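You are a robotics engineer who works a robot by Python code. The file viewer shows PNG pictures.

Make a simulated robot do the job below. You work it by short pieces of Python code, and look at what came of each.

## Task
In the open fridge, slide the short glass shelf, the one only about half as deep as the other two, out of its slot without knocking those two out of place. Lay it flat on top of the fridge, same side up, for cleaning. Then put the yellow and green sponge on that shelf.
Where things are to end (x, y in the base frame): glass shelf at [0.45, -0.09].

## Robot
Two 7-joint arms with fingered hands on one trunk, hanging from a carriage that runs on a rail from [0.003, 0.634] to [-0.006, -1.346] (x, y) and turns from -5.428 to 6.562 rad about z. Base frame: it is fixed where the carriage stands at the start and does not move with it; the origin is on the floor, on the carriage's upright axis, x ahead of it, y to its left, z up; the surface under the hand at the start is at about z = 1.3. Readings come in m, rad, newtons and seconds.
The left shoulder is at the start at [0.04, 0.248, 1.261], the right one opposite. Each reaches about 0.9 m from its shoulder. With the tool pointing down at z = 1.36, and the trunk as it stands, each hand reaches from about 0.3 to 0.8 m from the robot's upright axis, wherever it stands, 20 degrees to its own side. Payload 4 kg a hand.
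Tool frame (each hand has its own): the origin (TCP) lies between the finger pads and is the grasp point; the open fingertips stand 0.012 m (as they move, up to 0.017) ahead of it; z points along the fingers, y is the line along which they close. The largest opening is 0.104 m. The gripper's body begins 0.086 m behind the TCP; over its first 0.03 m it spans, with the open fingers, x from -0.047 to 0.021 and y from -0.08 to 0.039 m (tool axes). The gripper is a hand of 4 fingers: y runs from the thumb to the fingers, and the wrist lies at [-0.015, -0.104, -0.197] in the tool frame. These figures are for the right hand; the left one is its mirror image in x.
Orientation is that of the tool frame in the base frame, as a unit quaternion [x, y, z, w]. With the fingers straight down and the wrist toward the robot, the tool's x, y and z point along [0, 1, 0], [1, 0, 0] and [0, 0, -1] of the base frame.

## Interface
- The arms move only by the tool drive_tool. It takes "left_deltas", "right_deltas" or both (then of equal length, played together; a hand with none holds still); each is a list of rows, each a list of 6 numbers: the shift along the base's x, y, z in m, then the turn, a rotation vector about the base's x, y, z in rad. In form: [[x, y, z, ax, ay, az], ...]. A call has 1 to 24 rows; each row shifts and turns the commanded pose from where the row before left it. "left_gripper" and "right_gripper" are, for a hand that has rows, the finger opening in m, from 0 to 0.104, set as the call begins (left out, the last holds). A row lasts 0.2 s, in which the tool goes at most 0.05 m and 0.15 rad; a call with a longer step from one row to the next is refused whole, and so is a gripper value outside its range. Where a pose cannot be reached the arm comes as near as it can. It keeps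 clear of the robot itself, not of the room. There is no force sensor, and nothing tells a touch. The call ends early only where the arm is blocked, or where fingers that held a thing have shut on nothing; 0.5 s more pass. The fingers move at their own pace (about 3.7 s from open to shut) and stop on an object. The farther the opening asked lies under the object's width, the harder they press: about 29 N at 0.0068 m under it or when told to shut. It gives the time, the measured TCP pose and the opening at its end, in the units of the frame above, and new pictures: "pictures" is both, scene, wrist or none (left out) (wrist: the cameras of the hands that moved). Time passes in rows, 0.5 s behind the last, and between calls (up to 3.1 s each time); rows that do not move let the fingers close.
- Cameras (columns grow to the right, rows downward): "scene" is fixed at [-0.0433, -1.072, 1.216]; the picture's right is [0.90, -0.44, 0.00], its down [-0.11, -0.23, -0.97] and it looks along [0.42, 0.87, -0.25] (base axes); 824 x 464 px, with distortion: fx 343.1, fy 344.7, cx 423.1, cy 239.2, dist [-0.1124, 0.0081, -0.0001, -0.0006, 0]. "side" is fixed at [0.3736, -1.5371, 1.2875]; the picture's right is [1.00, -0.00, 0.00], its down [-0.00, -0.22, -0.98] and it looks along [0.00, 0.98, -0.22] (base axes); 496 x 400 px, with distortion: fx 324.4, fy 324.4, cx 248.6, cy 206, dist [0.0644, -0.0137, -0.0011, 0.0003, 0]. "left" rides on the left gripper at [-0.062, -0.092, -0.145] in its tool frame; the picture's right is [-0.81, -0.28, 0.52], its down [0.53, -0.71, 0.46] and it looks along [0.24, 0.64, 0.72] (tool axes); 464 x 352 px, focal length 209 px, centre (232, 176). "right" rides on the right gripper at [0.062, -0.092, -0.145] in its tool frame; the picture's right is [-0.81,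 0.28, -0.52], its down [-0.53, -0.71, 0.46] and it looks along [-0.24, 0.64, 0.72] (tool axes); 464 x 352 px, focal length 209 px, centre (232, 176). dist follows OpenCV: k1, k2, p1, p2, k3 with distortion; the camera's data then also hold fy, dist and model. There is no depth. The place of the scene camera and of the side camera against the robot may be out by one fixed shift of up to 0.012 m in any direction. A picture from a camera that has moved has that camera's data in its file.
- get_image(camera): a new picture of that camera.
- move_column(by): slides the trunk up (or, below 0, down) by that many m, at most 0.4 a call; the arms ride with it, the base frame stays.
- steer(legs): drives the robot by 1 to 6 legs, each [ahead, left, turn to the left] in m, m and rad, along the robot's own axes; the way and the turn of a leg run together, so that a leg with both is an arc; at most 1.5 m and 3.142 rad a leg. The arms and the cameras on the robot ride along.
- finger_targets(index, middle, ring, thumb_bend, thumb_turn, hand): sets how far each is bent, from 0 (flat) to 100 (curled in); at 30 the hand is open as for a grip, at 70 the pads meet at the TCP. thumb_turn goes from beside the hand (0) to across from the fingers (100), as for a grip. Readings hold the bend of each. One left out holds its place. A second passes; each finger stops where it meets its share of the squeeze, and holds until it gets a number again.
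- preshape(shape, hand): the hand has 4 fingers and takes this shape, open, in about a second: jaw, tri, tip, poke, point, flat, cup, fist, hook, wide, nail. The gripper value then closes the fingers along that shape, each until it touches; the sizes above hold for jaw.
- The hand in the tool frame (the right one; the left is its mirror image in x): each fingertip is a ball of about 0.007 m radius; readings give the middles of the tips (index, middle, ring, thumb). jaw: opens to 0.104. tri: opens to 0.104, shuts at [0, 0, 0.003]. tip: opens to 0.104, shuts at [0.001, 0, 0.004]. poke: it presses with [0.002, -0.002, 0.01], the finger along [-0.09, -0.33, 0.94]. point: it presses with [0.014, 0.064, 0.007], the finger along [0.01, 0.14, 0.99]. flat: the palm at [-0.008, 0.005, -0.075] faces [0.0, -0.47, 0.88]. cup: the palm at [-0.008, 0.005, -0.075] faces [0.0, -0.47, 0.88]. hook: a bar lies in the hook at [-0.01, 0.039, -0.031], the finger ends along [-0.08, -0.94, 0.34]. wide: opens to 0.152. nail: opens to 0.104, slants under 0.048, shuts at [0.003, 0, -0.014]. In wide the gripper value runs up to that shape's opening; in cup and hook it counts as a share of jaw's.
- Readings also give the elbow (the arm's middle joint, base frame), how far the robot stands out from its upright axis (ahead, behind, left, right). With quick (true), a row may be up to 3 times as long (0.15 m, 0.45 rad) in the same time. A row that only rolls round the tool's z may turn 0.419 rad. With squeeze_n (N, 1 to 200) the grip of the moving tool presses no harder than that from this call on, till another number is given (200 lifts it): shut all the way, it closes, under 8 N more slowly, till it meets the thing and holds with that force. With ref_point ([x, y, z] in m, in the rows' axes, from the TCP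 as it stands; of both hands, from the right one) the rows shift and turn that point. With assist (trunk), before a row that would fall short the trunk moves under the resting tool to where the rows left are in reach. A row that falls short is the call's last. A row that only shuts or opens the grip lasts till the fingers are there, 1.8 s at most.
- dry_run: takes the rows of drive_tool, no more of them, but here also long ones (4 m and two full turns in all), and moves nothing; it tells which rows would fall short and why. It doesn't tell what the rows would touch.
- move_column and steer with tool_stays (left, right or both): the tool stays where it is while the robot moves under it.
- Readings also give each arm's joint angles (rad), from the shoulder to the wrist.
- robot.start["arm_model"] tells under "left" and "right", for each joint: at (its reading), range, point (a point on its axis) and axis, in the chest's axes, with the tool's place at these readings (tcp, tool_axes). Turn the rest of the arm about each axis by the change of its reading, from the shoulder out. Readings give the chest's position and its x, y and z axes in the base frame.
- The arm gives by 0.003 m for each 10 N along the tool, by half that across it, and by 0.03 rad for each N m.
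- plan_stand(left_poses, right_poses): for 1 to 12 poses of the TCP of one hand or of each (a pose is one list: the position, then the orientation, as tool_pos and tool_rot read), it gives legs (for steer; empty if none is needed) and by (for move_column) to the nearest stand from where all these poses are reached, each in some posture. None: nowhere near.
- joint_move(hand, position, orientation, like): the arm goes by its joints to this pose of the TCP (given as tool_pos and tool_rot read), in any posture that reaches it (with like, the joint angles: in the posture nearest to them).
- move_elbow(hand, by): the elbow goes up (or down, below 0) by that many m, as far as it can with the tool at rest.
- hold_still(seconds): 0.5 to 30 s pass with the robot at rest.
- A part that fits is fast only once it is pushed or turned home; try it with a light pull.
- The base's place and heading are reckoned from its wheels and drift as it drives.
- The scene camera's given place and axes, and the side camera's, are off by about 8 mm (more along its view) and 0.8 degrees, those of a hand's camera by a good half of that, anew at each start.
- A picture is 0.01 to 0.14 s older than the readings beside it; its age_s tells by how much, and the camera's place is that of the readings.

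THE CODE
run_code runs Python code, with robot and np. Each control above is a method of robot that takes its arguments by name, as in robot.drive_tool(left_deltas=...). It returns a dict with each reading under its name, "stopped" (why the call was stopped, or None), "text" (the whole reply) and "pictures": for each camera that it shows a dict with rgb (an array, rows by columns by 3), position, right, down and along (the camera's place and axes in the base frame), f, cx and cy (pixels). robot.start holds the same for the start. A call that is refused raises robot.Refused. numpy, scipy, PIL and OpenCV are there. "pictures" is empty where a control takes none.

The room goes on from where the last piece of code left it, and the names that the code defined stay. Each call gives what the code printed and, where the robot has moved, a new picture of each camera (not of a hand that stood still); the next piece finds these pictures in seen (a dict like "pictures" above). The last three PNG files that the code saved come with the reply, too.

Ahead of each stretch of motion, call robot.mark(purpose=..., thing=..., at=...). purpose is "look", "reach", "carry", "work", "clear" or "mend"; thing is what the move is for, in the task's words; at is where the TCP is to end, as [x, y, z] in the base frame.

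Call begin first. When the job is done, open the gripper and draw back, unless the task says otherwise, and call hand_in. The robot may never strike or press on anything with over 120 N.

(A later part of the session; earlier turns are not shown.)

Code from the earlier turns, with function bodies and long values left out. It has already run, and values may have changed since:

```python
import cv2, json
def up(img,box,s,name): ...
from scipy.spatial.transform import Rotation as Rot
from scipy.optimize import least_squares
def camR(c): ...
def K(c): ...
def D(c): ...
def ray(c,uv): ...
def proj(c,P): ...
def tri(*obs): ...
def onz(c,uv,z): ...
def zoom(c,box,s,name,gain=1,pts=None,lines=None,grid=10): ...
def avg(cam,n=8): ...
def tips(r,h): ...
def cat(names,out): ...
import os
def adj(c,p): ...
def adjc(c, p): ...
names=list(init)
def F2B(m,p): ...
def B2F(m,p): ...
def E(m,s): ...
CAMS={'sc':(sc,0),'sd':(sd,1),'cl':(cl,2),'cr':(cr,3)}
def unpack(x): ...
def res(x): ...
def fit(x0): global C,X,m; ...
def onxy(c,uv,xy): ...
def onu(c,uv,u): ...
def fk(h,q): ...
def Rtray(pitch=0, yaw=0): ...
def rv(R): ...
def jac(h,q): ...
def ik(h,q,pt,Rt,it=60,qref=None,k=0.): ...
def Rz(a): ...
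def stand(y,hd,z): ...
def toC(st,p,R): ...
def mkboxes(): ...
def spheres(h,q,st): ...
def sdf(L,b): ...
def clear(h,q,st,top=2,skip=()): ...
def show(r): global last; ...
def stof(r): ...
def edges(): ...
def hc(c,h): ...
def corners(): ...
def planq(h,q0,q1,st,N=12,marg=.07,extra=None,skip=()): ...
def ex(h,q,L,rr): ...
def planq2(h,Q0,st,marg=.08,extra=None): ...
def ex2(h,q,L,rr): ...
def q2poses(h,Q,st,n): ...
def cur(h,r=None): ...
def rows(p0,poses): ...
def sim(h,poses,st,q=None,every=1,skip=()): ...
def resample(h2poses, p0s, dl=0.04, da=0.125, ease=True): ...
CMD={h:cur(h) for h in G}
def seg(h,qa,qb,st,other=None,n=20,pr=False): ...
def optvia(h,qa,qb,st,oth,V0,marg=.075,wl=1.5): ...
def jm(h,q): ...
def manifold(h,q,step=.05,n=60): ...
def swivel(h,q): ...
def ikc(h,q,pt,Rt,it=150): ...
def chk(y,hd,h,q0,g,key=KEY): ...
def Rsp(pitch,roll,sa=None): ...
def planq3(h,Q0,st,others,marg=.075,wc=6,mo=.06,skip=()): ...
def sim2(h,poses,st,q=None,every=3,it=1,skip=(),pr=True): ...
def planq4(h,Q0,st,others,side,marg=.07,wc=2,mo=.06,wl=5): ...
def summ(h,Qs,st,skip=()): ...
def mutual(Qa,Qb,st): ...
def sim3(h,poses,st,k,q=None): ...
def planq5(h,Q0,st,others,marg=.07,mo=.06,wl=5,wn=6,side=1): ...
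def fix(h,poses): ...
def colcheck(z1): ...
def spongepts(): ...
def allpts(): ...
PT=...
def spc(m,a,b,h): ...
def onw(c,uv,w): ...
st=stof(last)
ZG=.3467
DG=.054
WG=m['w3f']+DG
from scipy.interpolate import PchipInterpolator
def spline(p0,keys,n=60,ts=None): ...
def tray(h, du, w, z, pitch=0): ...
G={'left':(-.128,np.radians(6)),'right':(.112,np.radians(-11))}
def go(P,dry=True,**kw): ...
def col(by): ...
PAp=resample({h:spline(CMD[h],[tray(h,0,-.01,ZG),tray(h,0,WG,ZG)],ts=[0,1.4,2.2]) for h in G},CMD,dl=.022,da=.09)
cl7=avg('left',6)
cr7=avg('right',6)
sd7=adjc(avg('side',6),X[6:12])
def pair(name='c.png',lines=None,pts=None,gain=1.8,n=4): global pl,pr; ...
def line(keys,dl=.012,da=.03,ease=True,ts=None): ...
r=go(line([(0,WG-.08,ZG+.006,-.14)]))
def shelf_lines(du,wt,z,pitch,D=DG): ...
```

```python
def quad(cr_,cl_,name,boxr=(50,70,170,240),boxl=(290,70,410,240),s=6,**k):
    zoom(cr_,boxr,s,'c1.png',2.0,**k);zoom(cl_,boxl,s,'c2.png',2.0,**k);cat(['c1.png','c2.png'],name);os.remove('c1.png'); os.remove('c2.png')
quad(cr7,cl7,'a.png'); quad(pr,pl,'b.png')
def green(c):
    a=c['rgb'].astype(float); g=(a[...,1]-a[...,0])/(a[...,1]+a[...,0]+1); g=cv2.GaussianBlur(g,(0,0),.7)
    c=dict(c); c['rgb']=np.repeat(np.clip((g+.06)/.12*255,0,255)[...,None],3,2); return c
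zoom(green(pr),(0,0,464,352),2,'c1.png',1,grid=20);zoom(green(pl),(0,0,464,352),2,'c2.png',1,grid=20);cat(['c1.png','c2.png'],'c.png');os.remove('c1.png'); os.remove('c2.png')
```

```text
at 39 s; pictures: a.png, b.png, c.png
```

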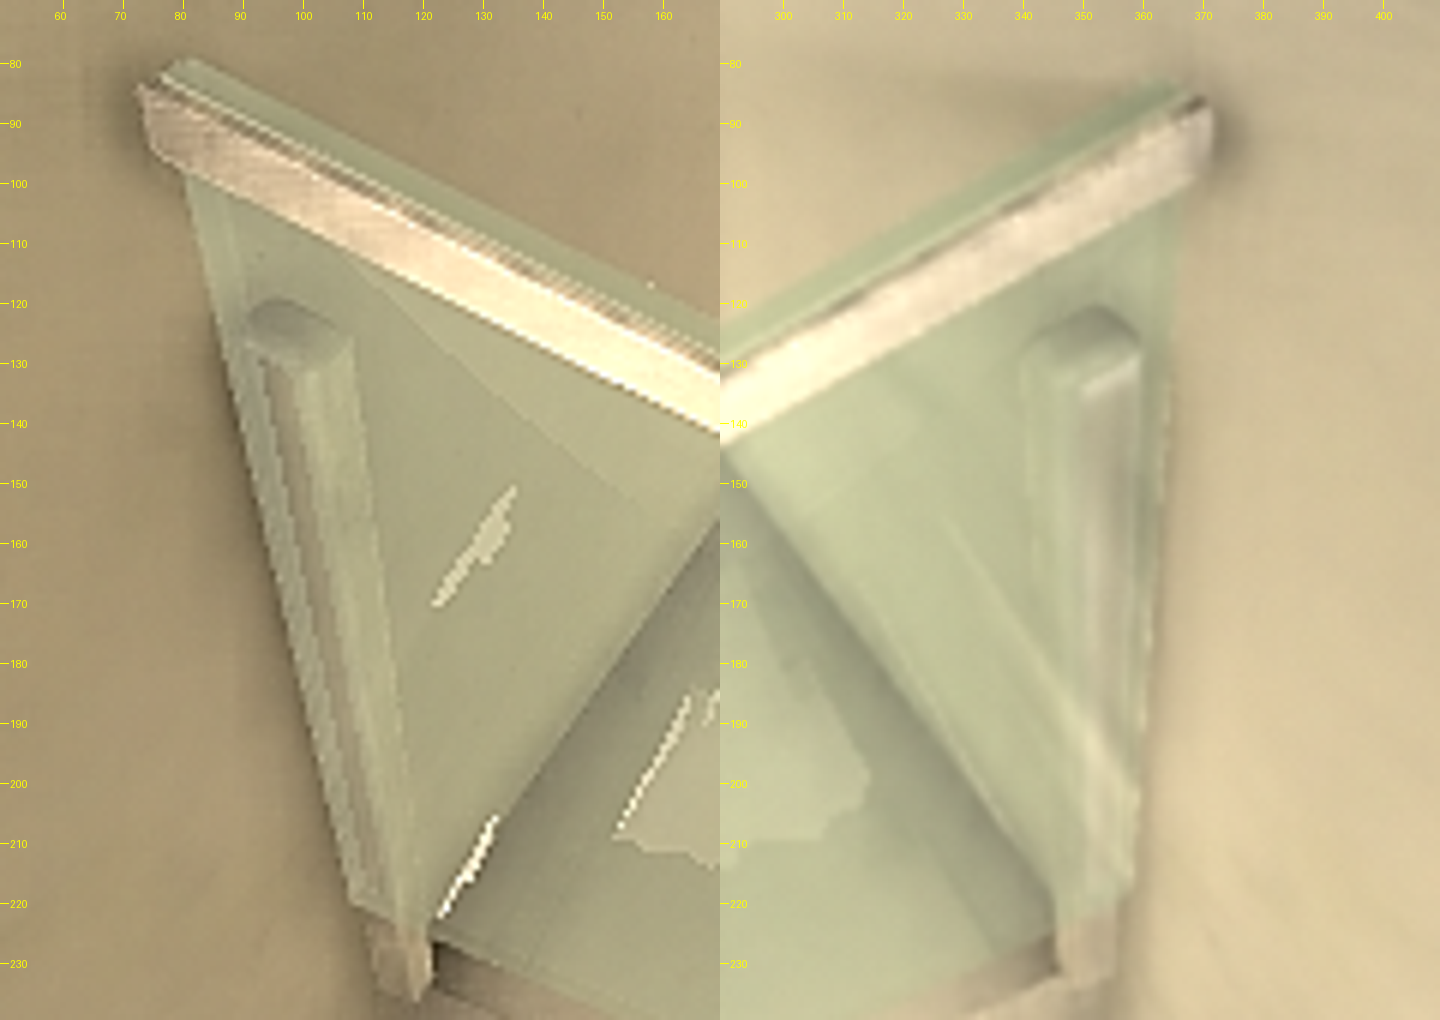

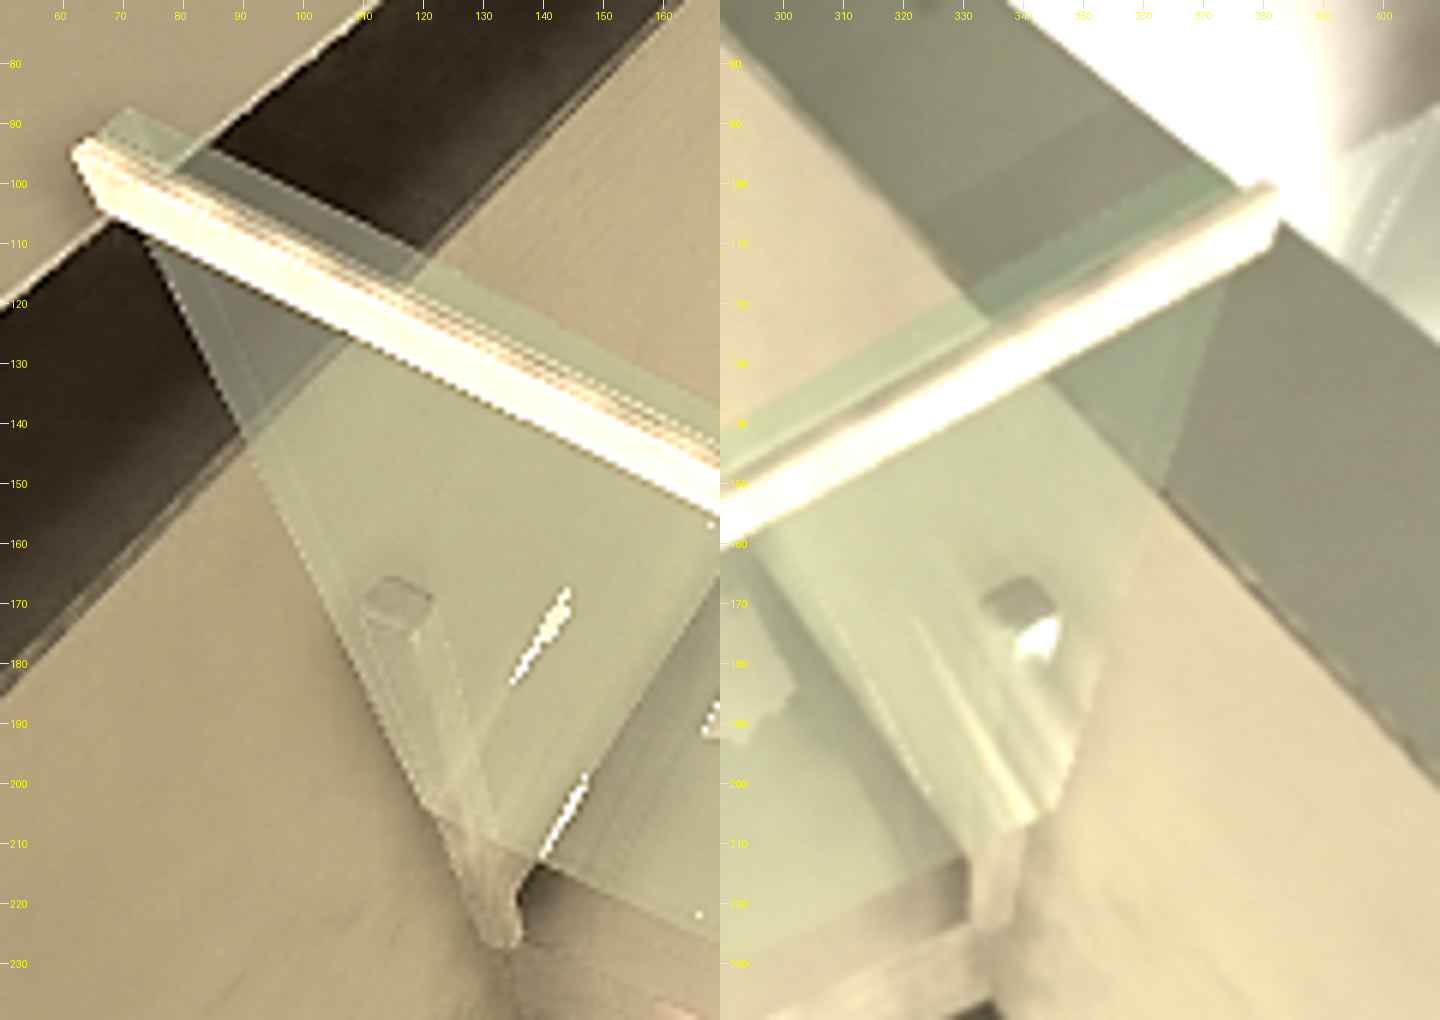

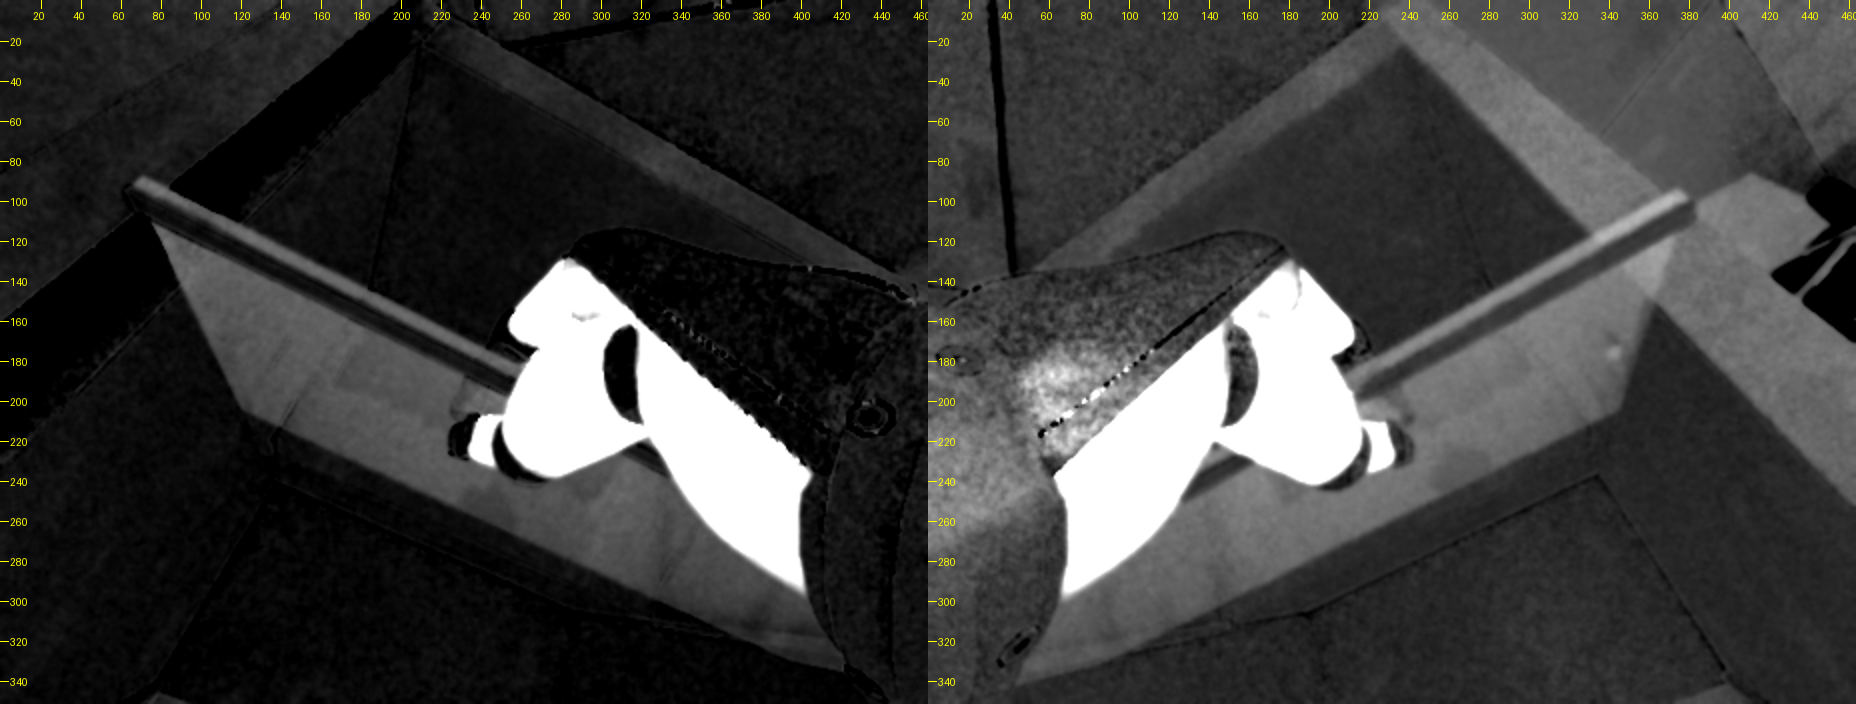

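```python
CAMS['cl7']=(cl7,2); CAMS['cr7']=(cr7,3)
names+=['tg']; X=np.r_[X,.005]
PT+=[('cr7','Ws,w3f,z3+.001',(72.3,84)),('cr7','Ws,w3f,z3-.002-tg',(81,78.5)),('cr7','Ws,w3b,z3-.002',(108.3,220)),
('cl7','-Ws,w3f,z3+.001',(372,87.5)),('cl7','-Ws,w3f,z3-.002-tg',(363.8,82)),('cl7','-Ws,w3b,z3-.002',(358,218.7))]
fit(X); BX=mkboxes()
pl=hc(avg('left',3),'left'); pr=hc(avg('right',3),'right')
def shelf_fit(obs,lines=(),x0=None):
    Ws,Ds,t=m['Ws'],m['w3b']-m['w3f'],m['tg']
    Mp={'RT':[Ws,0,.003],'RB':[Ws,0,-t],'RR':[Ws,Ds,0],'LT':[-Ws,0,.003],'LB':[-Ws,0,-t],'LR':[-Ws,Ds,0]}
    W=lambda x,k:F2B(m,Rot.from_rotvec(x[3:]).apply(Mp[k])+x[:3])
    def f(x):
        r=[]
        for c,k,uv in obs: r+=list(proj(c,W(x,k))[0]-uv)
        for c,a,b,uv in lines:
            n=np.cross(W(x,a)-c['position'],W(x,b)-c['position']); r.append(n@ray(c,uv)[1]/np.linalg.norm(n)*c['f'])
        return r
    if x0 is None: p=B2F(m,cur('right')[0]); x0=[p[0]-.112,p[1]-DG,p[2],0,0,0]
    o=least_squares(f,x0); x=o.x
    print('front centre F',x[:3],'rot (x>0 rear up)',x[3:],'res',np.abs(o.fun).max().round(2)); print({k:B2F(m,W(x,k)).round(4) for k in('LT','RT','LR','RR')})
    print('centre base',F2B(m,Rot.from_rotvec(x[3:]).apply([0,Ds/2,0])+x[:3]))
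    for h in G: print(h,'tcp in shelf',Rot.from_rotvec(x[3:]).inv().apply(B2F(m,cur(h)[0])-x[:3]))
    return x
x=shelf_fit([(pr,'RT',(61,94.5)),(pr,'RB',(70.8,87.3)),(pr,'RR',(120.3,204.7)),(pl,'LT',(383.3,102)),(pl,'LB',(374.5,94)),(pl,'LR',(345,205))],[(pr,'LR','RR',(360,317)),(pl,'LR','RR',(100,330))])
```

```text
rms 0.940836947166418 max 3.6482610055663818 86
[[-0.0047 -0.0004  0.0115 -0.0093  0.0023 -0.013 ]
 [ 0.0015 -0.0014  0.0036 -0.0005  0.0085  0.0067]
 [-0.0009  0.0045  0.0012  0.001   0.009   0.0046]
 [-0.0059  0.0047 -0.0028 -0.0031  0.0077  0.0012]]
{'ox': (0.3511, 0.0007), 'oy': (-0.2327, 0.0008), 'yaw': (-0.6095, 0.0012), 'Wo': (0.2793, 0.0006), 'Wi': (0.244, 0.0007), 'Dp': (0.559, 0.0014), 'H': (1.3002, 0.0008), 'zt': (1.2538, 0.0013), 'z1': (0.8085, 0.0011), 'z2': (0.59, 0.0012), 'z3': (0.3547, 0.0009), 'wf': (0.0957, 0.0017), 'wb': (0.4836, 0.0031), 'w3f': (0.0218, 0.0012), 'w3b': (0.2299, 0.0015), 'Ws': (0.2417, 0.0004), 'wfl': (0.0759, 0.0038), 'zfb': (1.0366, 0.0015), 'zft': (1.2492, 0.0013), 'Wf': (0.2414, 0.0014), 'su': (-0.0592, 0.0006), 'sw': (0.3454, 0.0019), 'sa': (0.8649, 0.0121), 'sl': (0.0459, 0.0006), 'sb': (0.0307, 0.0006), 'sh': (0.0304, 0.0009), 'tg': (0.0043, 0.0005)}
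front centre F [-0.0016 -0.0588  0.3614] rot (x>0 rear up) [-0.0231  0.006  -0.0001] res 2.66
{'LT': array([-0.2433, -0.0587,  0.3658]), 'RT': array([ 0.2402, -0.0588,  0.3629]), 'LR': array([-0.2433,  0.1493,  0.358 ]), 'RR': array([0.2402, 0.1492, 0.3551])}
centre base [ 0.3757 -0.1947  0.359 ]
left tcp in shelf [-0.1289  0.0549 -0.0078]
right tcp in shelf [ 0.1131  0.055  -0.0061]
at 39 s; pictures: none, as the robot has not moved
```

```python
# carry poses as a rigid pair about the current commanded midpoint
def pairpose(base,du,dw,dz,dp=0,dyaw=0):
    mid_=(base['left'][0]+base['right'][0])/2; RF=Rz(m['yaw']); R=Rz(dyaw)@RF@Rot.from_euler('x',dp).as_matrix()@RF.T
    return {h:(mid_+RF@[du,dw,dz]+R@(base[h][0]-mid_),R@base[h][1]) for h in base}
def carry(keys,dl=.012,da=.035,ease=True,ts=None):
    base=dict(CMD); Ks=np.vstack([np.zeros(4),keys]); ts=np.arange(len(Ks)) if ts is None else np.array(ts,float)
    V=PchipInterpolator(ts,Ks)(np.linspace(0,ts[-1],81)[1:]); Pp=[pairpose(base,*v) for v in V]
    return resample({h:[p[h] for p in Pp] for h in G},CMD,dl=dl,da=da,ease=ease)
def pre(P,skip=()):
    st=stof(last); o={h:sim3(h,P[h],st,.055) for h in P}
    for h in P: print(len(P[h]),h,summ(h,o[h],st,skip))
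    if len(P)==2: print('mutual',mutual(o['left'],o['right'],st))
    return o
P=carry([[.001,-.03,0,.26]]); pre(P)
r=go(P)
for h in G: print(r[h+'_fingertips'])
pair(); quad(pr,pl,'b.png',boxr=(30,80,170,240),boxl=(280,80,420,240),s=5)
```

```text
10 left ([('lwall', (0.102, 'tip')), ('wall', (0.172, 'upper')), ('bot', (0.191, 'kn'))], array([ 0.07,  0.06, -0.81,  1.07,  1.55,  0.81,  2.06]), np.float64(0.07))
10 right ([('bin2', (0.042, 'cam')), ('bin1', (0.087, 'upper')), ('rwall', (0.117, 'tip'))], array([ 0.04,  0.19, -0.77,  1.17,  1.64,  0.82,  2.09]), np.float64(0.07))
mutual 0.0761111891473682
stopped None t 42.7 base [-0.0049, -0.6619, 0.96] chest [-0.0027, -0.6629, 0.8897] [-0.013, 0.75]
left F [-0.127  -0.0358  0.3516] w 0.0001 [70.0, 70.0, 70.0, 70.0, 100.0] q [0.103, 0.093, -0.88, 1.073, 1.634, 0.853, 2.049] elb [-0.1602, -0.44, 0.5675]
right F [ 0.1135 -0.0318  0.3534] w 0.0027 [70.0, 70.0, 70.0, 70.0, 100.0] q [0.08, 0.232, -0.859, 1.182, 1.728, 0.866, 2.082] elb [0.2901, -0.7608, 0.5702]
left errF [ 0.     -0.0034 -0.0011] [-0.006  0.006  0.001]
right errF [0.0005 0.0008 0.0007] [-0.006 -0.006  0.003]
[[-0.0076, 0.0046, 0.0048], [0.0109, 0.0064, 0.0037], [0.0287, 0.0064, 0.0], [0.0003, -0.01, 0.0038]]
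[[0.0075, 0.0071, 0.0032], [-0.0111, 0.0093, 0.0032], [-0.028, 0.0093, -0.0009], [0.0007, -0.006, 0.0022]]
at 43 s; pictures: scene, right, left, side, c.png, b.png
```

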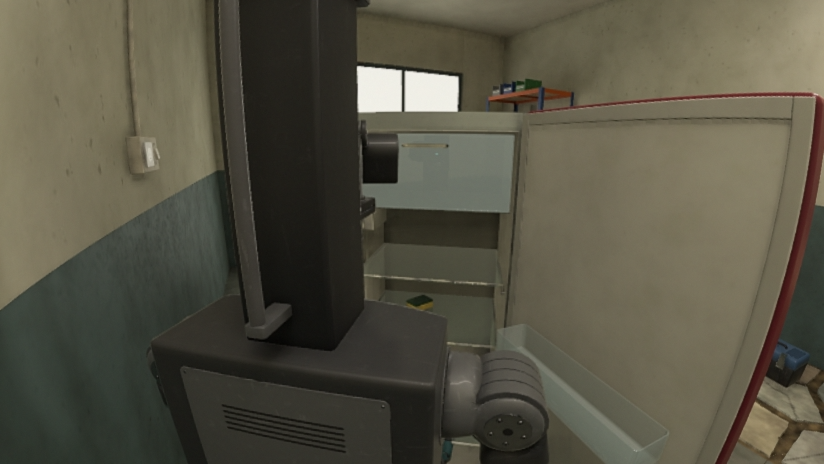

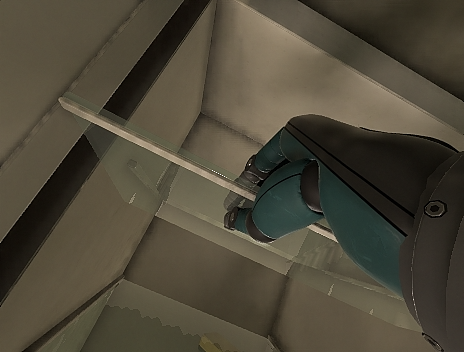

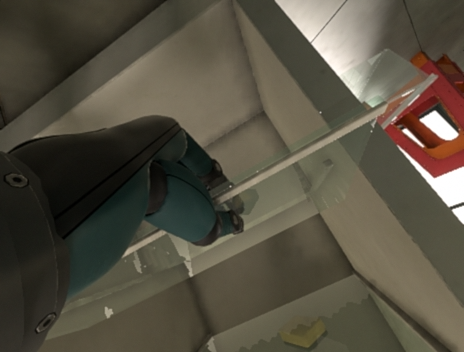

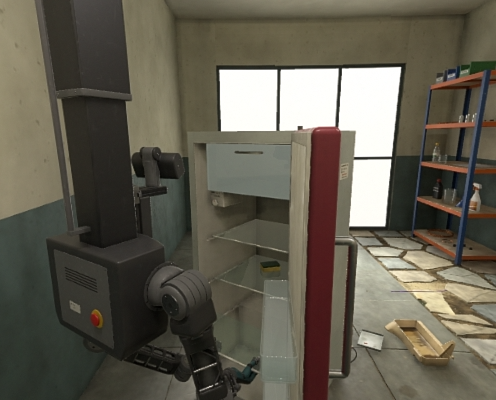

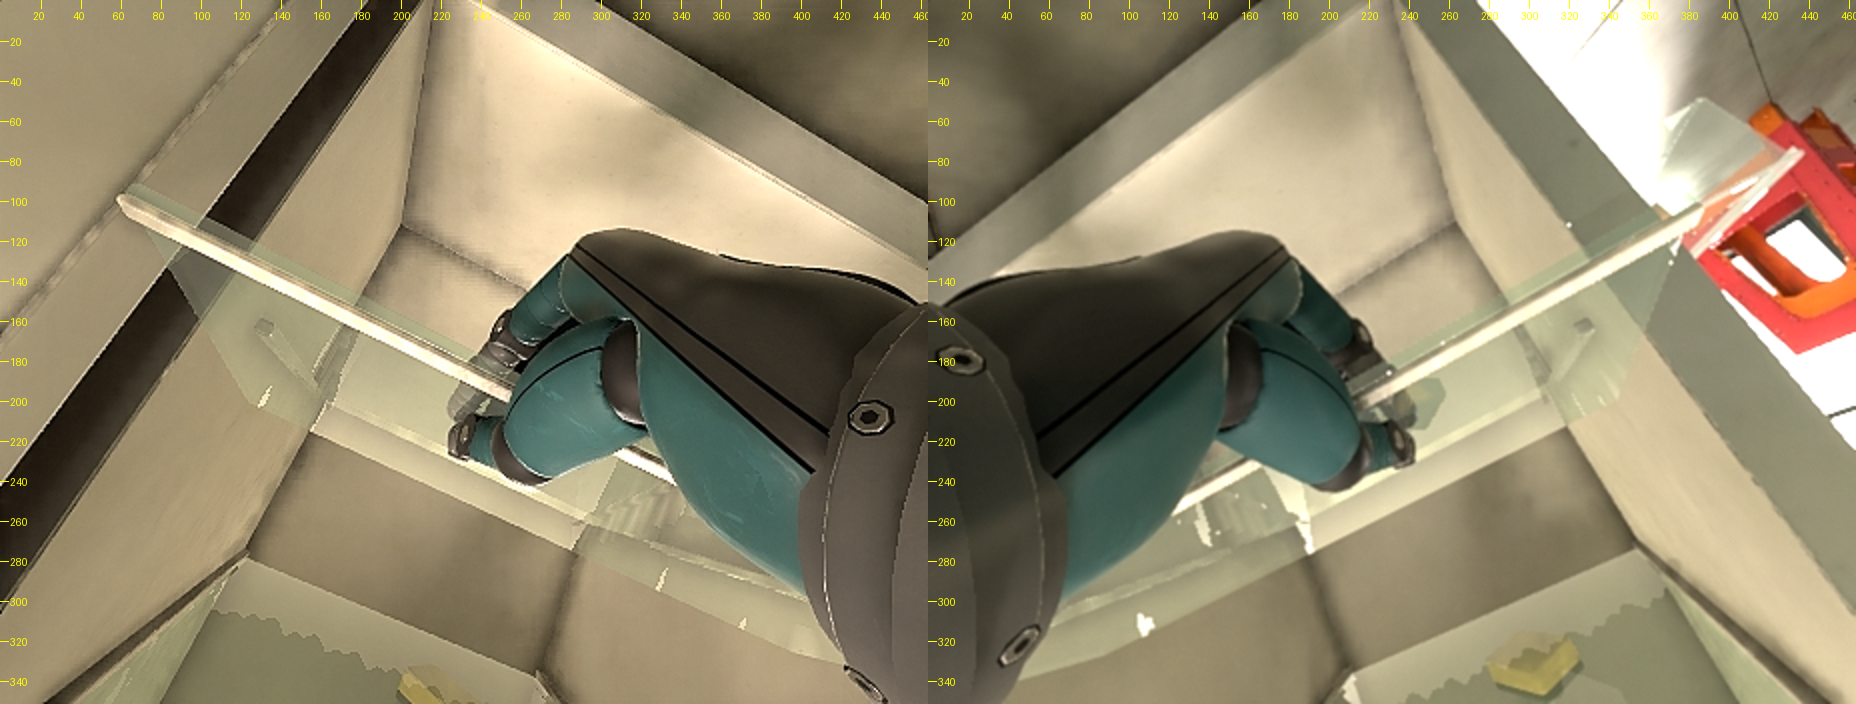

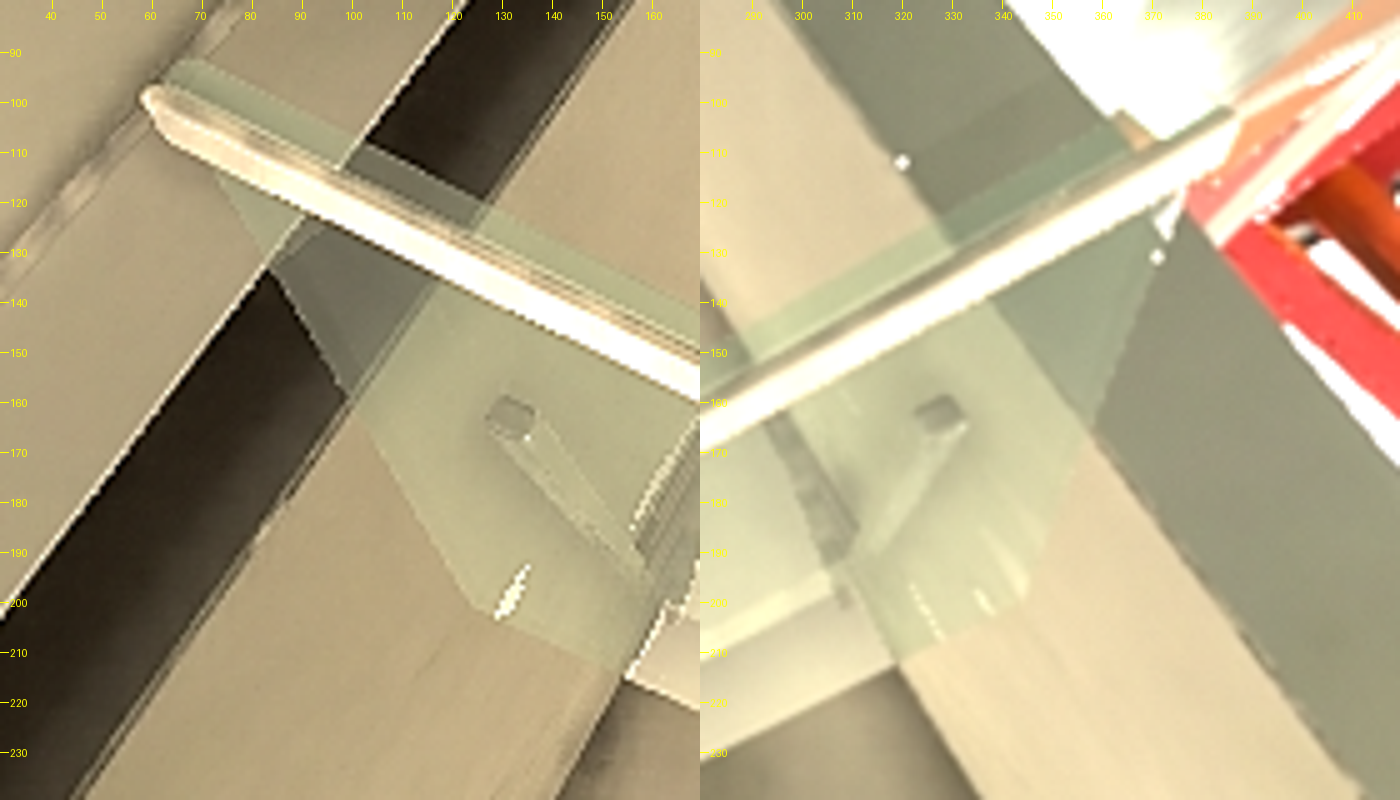

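```python
x=shelf_fit([(pr,'RT',(57.3,98.7)),(pr,'RB',(67,90.5)),(pr,'RR',(123.7,200.3)),(pl,'LT',(388,104.5)),(pl,'LR',(344.3,199.7))])
OBS=[('r','RT',(57.3,98.7)),('r','RB',(67,90.5)),('r','RR',(123.7,200.3)),('l','LT',(388,104.5)),('l','LR',(344.3,199.7))]
P=carry([[0,-.07,0,-.03],[0,-.14,0,-.06],[-.025,-.162,.005,-.06],[-.062,-.168,.012,-.06]],dl=.018,ts=[0,7,14,17.5,21.5]); pre(P)
r=go(P)
for h in G: print(r[h+'_fingertips'])
pair(); quad(pr,pl,'b.png',boxr=(30,80,170,240),boxl=(280,80,420,240),s=5)
colcheck(1.635)
```

```text
front centre F [ 0.0022 -0.0882  0.3497] rot (x>0 rear up) [0.1835 0.0065 0.0157] res 0.62
{'LT': array([-0.2395, -0.0926,  0.3539]), 'RT': array([ 0.244 , -0.0848,  0.3514]), 'LR': array([-0.2426,  0.1126,  0.3889]), 'RR': array([0.2408, 0.1204, 0.3865])}
centre base [ 0.3598 -0.2214  0.3687]
left tcp in shelf [-0.1284  0.0538 -0.0087]
right tcp in shelf [ 0.1122  0.0544 -0.0058]
14 left ([('wall', (0.071, 'elbow')), ('lwall', (0.104, 'tip')), ('bot', (0.193, 'kn'))], array([-0.37,  0.35, -0.8 ,  1.58,  1.54,  0.9 ,  1.99]), np.float64(0.05))
14 right ([('bin2', (0.067, 'cam')), ('bin1', (0.091, 'upper')), ('rwall', (0.117, 'tip')), ('door', (0.118, 'tip'))], array([-0.32,  0.19, -0.85,  1.48,  1.54,  1.  ,  1.97]), np.float64(0.05))
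mutual 0.07611408707836223
stopped None t 46.7 base [-0.0049, -0.6619, 0.96] chest [-0.004, -0.6623, 0.8901] [-0.013, 0.75]
left F [-0.1893 -0.201   0.3633] w 0.0001 [70.0, 70.0, 71.0, 69.0, 100.0] q [-0.298, 0.4, -0.908, 1.576, 1.63, 0.984, 1.99] elb [-0.3119, -0.4888, 0.5902]
right F [ 0.0507 -0.2011  0.3669] w 0.0035 [70.0, 69.0, 69.0, 70.0, 100.0] q [-0.239, 0.258, -0.974, 1.482, 1.644, 1.098, 1.976] elb [0.2401, -0.8506, 0.5759]
left errF [-0.0003 -0.0006 -0.0014] [-0.004  0.005  0.003]
right errF [-0.0003 -0.0005  0.0022] [ 0.006 -0.003  0.005]
[[-0.0051, 0.0051, 0.0041], [0.0109, 0.0064, 0.0037], [0.0273, 0.0057, 0.0003], [0.0012, -0.0084, 0.0031]]
[[0.0047, 0.0078, 0.0032], [-0.0111, 0.0093, 0.0032], [-0.0278, 0.0096, -0.0001], [0.0007, -0.006, 0.0022]]
left [(0.069, 'wall', 'elbow'), (0.069, 'wall', 'elbow'), (0.069, 'wall', 'elbow')]
right [(0.108, 'bin1', 'elbow'), (0.108, 'bin1', 'elbow'), (0.108, 'bin1', 'elbow')]
at 47 s; pictures: scene, right, left, side, c.png, b.png
```

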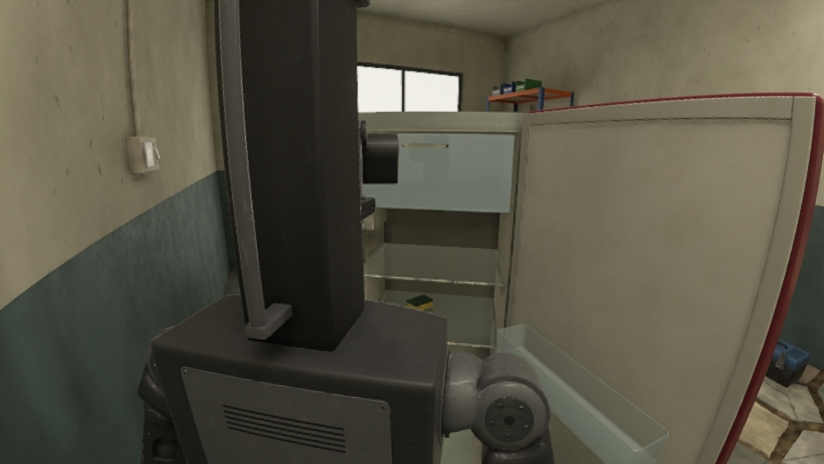

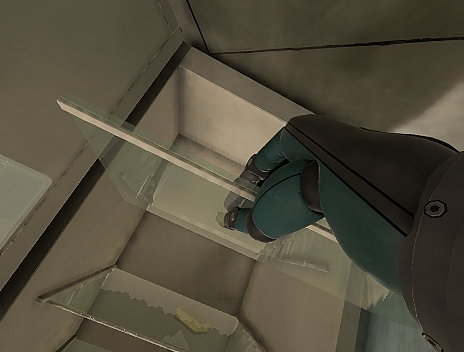

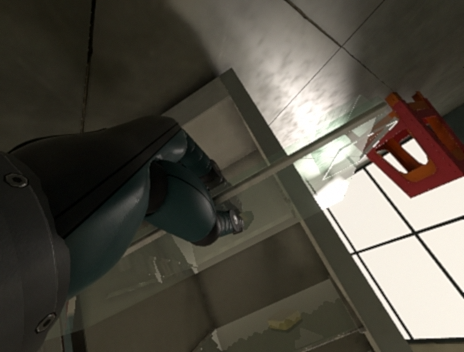

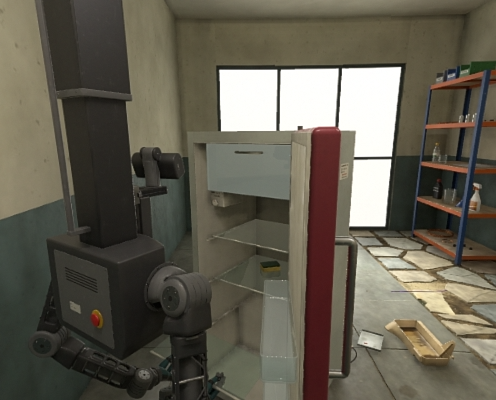

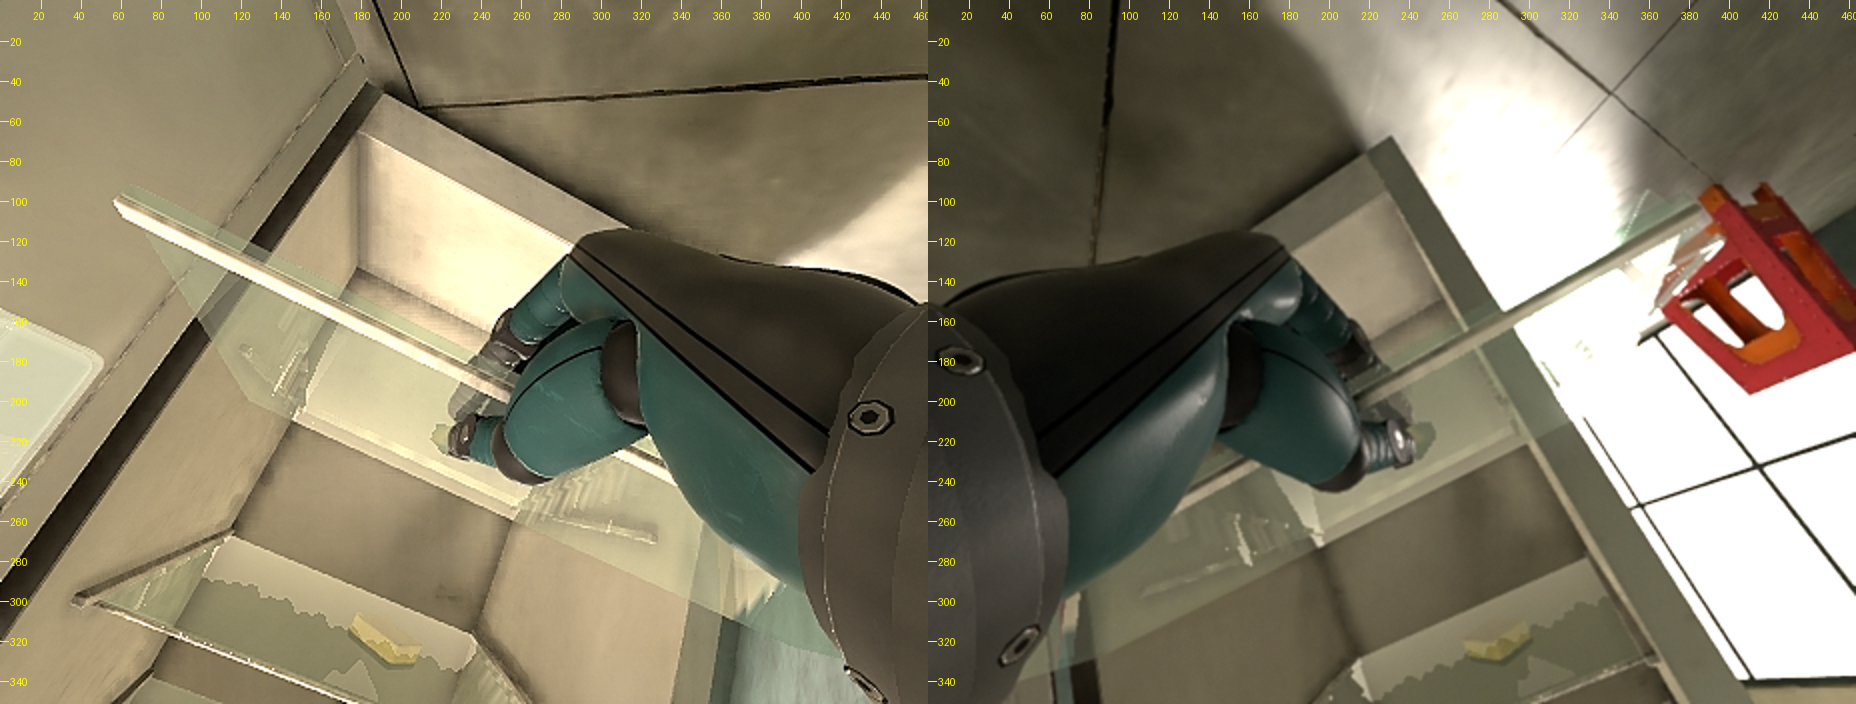

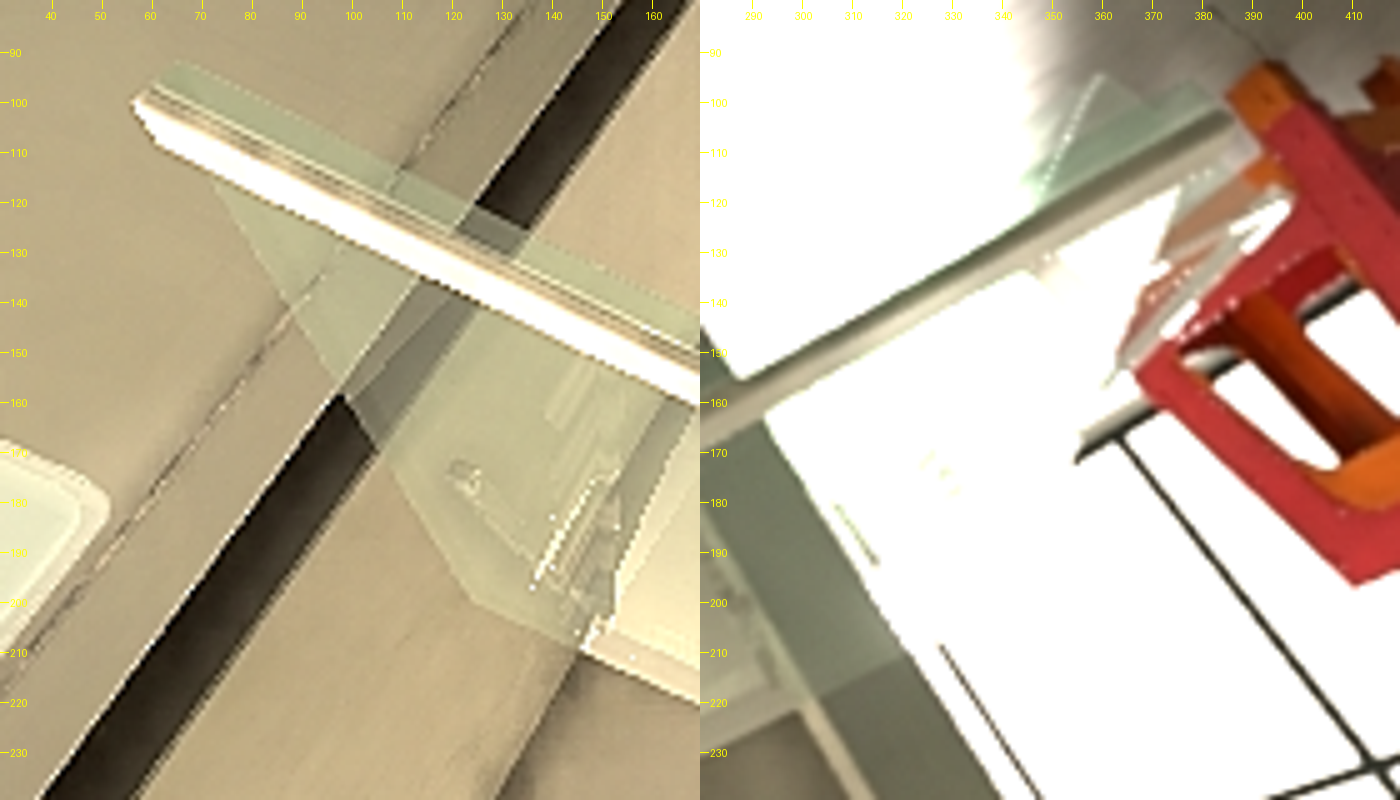

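```python
def held(): return shelf_fit([(pr if c=='r' else pl,k,uv) for c,k,uv in OBS])
x=held()
b=B2F(m,onz(pr,(51,180),.412)); print('bin corner from right cam',b, B2F(m,[.4378,-.4846,0]))
if b[0]>.2:
    robot.mark(purpose='carry',thing='short glass shelf',at=[float(v) for v in F2B(m,[.112,-.025,1.303])])
    r=col(.37)
    pair(); quad(pr,pl,'b.png',boxr=(30,80,170,240),boxl=(280,80,420,240),s=5)
```

```text
front centre F [-0.0588 -0.2572  0.3648] rot (x>0 rear up) [0.1315 0.0088 0.0153] res 0.83
{'LT': array([-0.3005, -0.2614,  0.3696]), 'RT': array([ 0.1829, -0.2538,  0.3659]), 'LR': array([-0.3036, -0.0547,  0.394 ]), 'RR': array([ 0.1798, -0.047 ,  0.3902])}
centre base [ 0.2134 -0.3244  0.3784]
left tcp in shelf [-0.1296  0.0574 -0.0101]
right tcp in shelf [ 0.1104  0.0543 -0.0042]
bin corner from right cam [-0.2785 -1.0246  0.412 ] [ 0.2153 -0.1569  0.    ]
at 47 s; pictures: none, as the robot has not moved
```

```python
b=onw(pr,(51,183),-.157); b2=onw(pr,(1,247),-.157); print(b,b2)
if min(b[0],b2[0])>.2:
    robot.mark(purpose='carry',thing='short glass shelf',at=[float(v) for v in F2B(m,[.112,-.025,1.303])])
    r=col(.37)
    pair(); quad(pr,pl,'b.png',boxr=(30,80,170,240),boxl=(280,80,420,240),s=5)
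```

```text
[ 0.2116 -0.157   0.4088] [ 0.2116 -0.157   0.4686]
stopped None t 51.7 base [-0.0049, -0.6619, 0.96] chest [-0.0024, -0.6629, 1.262] [-0.383, 0.38]
left F [-0.1901 -0.2027  0.7328] w 0.0001 [70.0, 70.0, 71.0, 70.0, 100.0] q [-0.288, 0.405, -0.92, 1.569, 1.634, 0.99, 2.0] elb [-0.3095, -0.4851, 0.9605]
right F [ 0.0494 -0.2001  0.7362] w 0.0035 [70.0, 69.0, 69.0, 70.0, 100.0] q [-0.237, 0.253, -0.974, 1.473, 1.641, 1.096, 1.981] elb [0.2329, -0.8504, 0.9463]
at 52 s; pictures: scene, right, left, side, c.png, b.png
```

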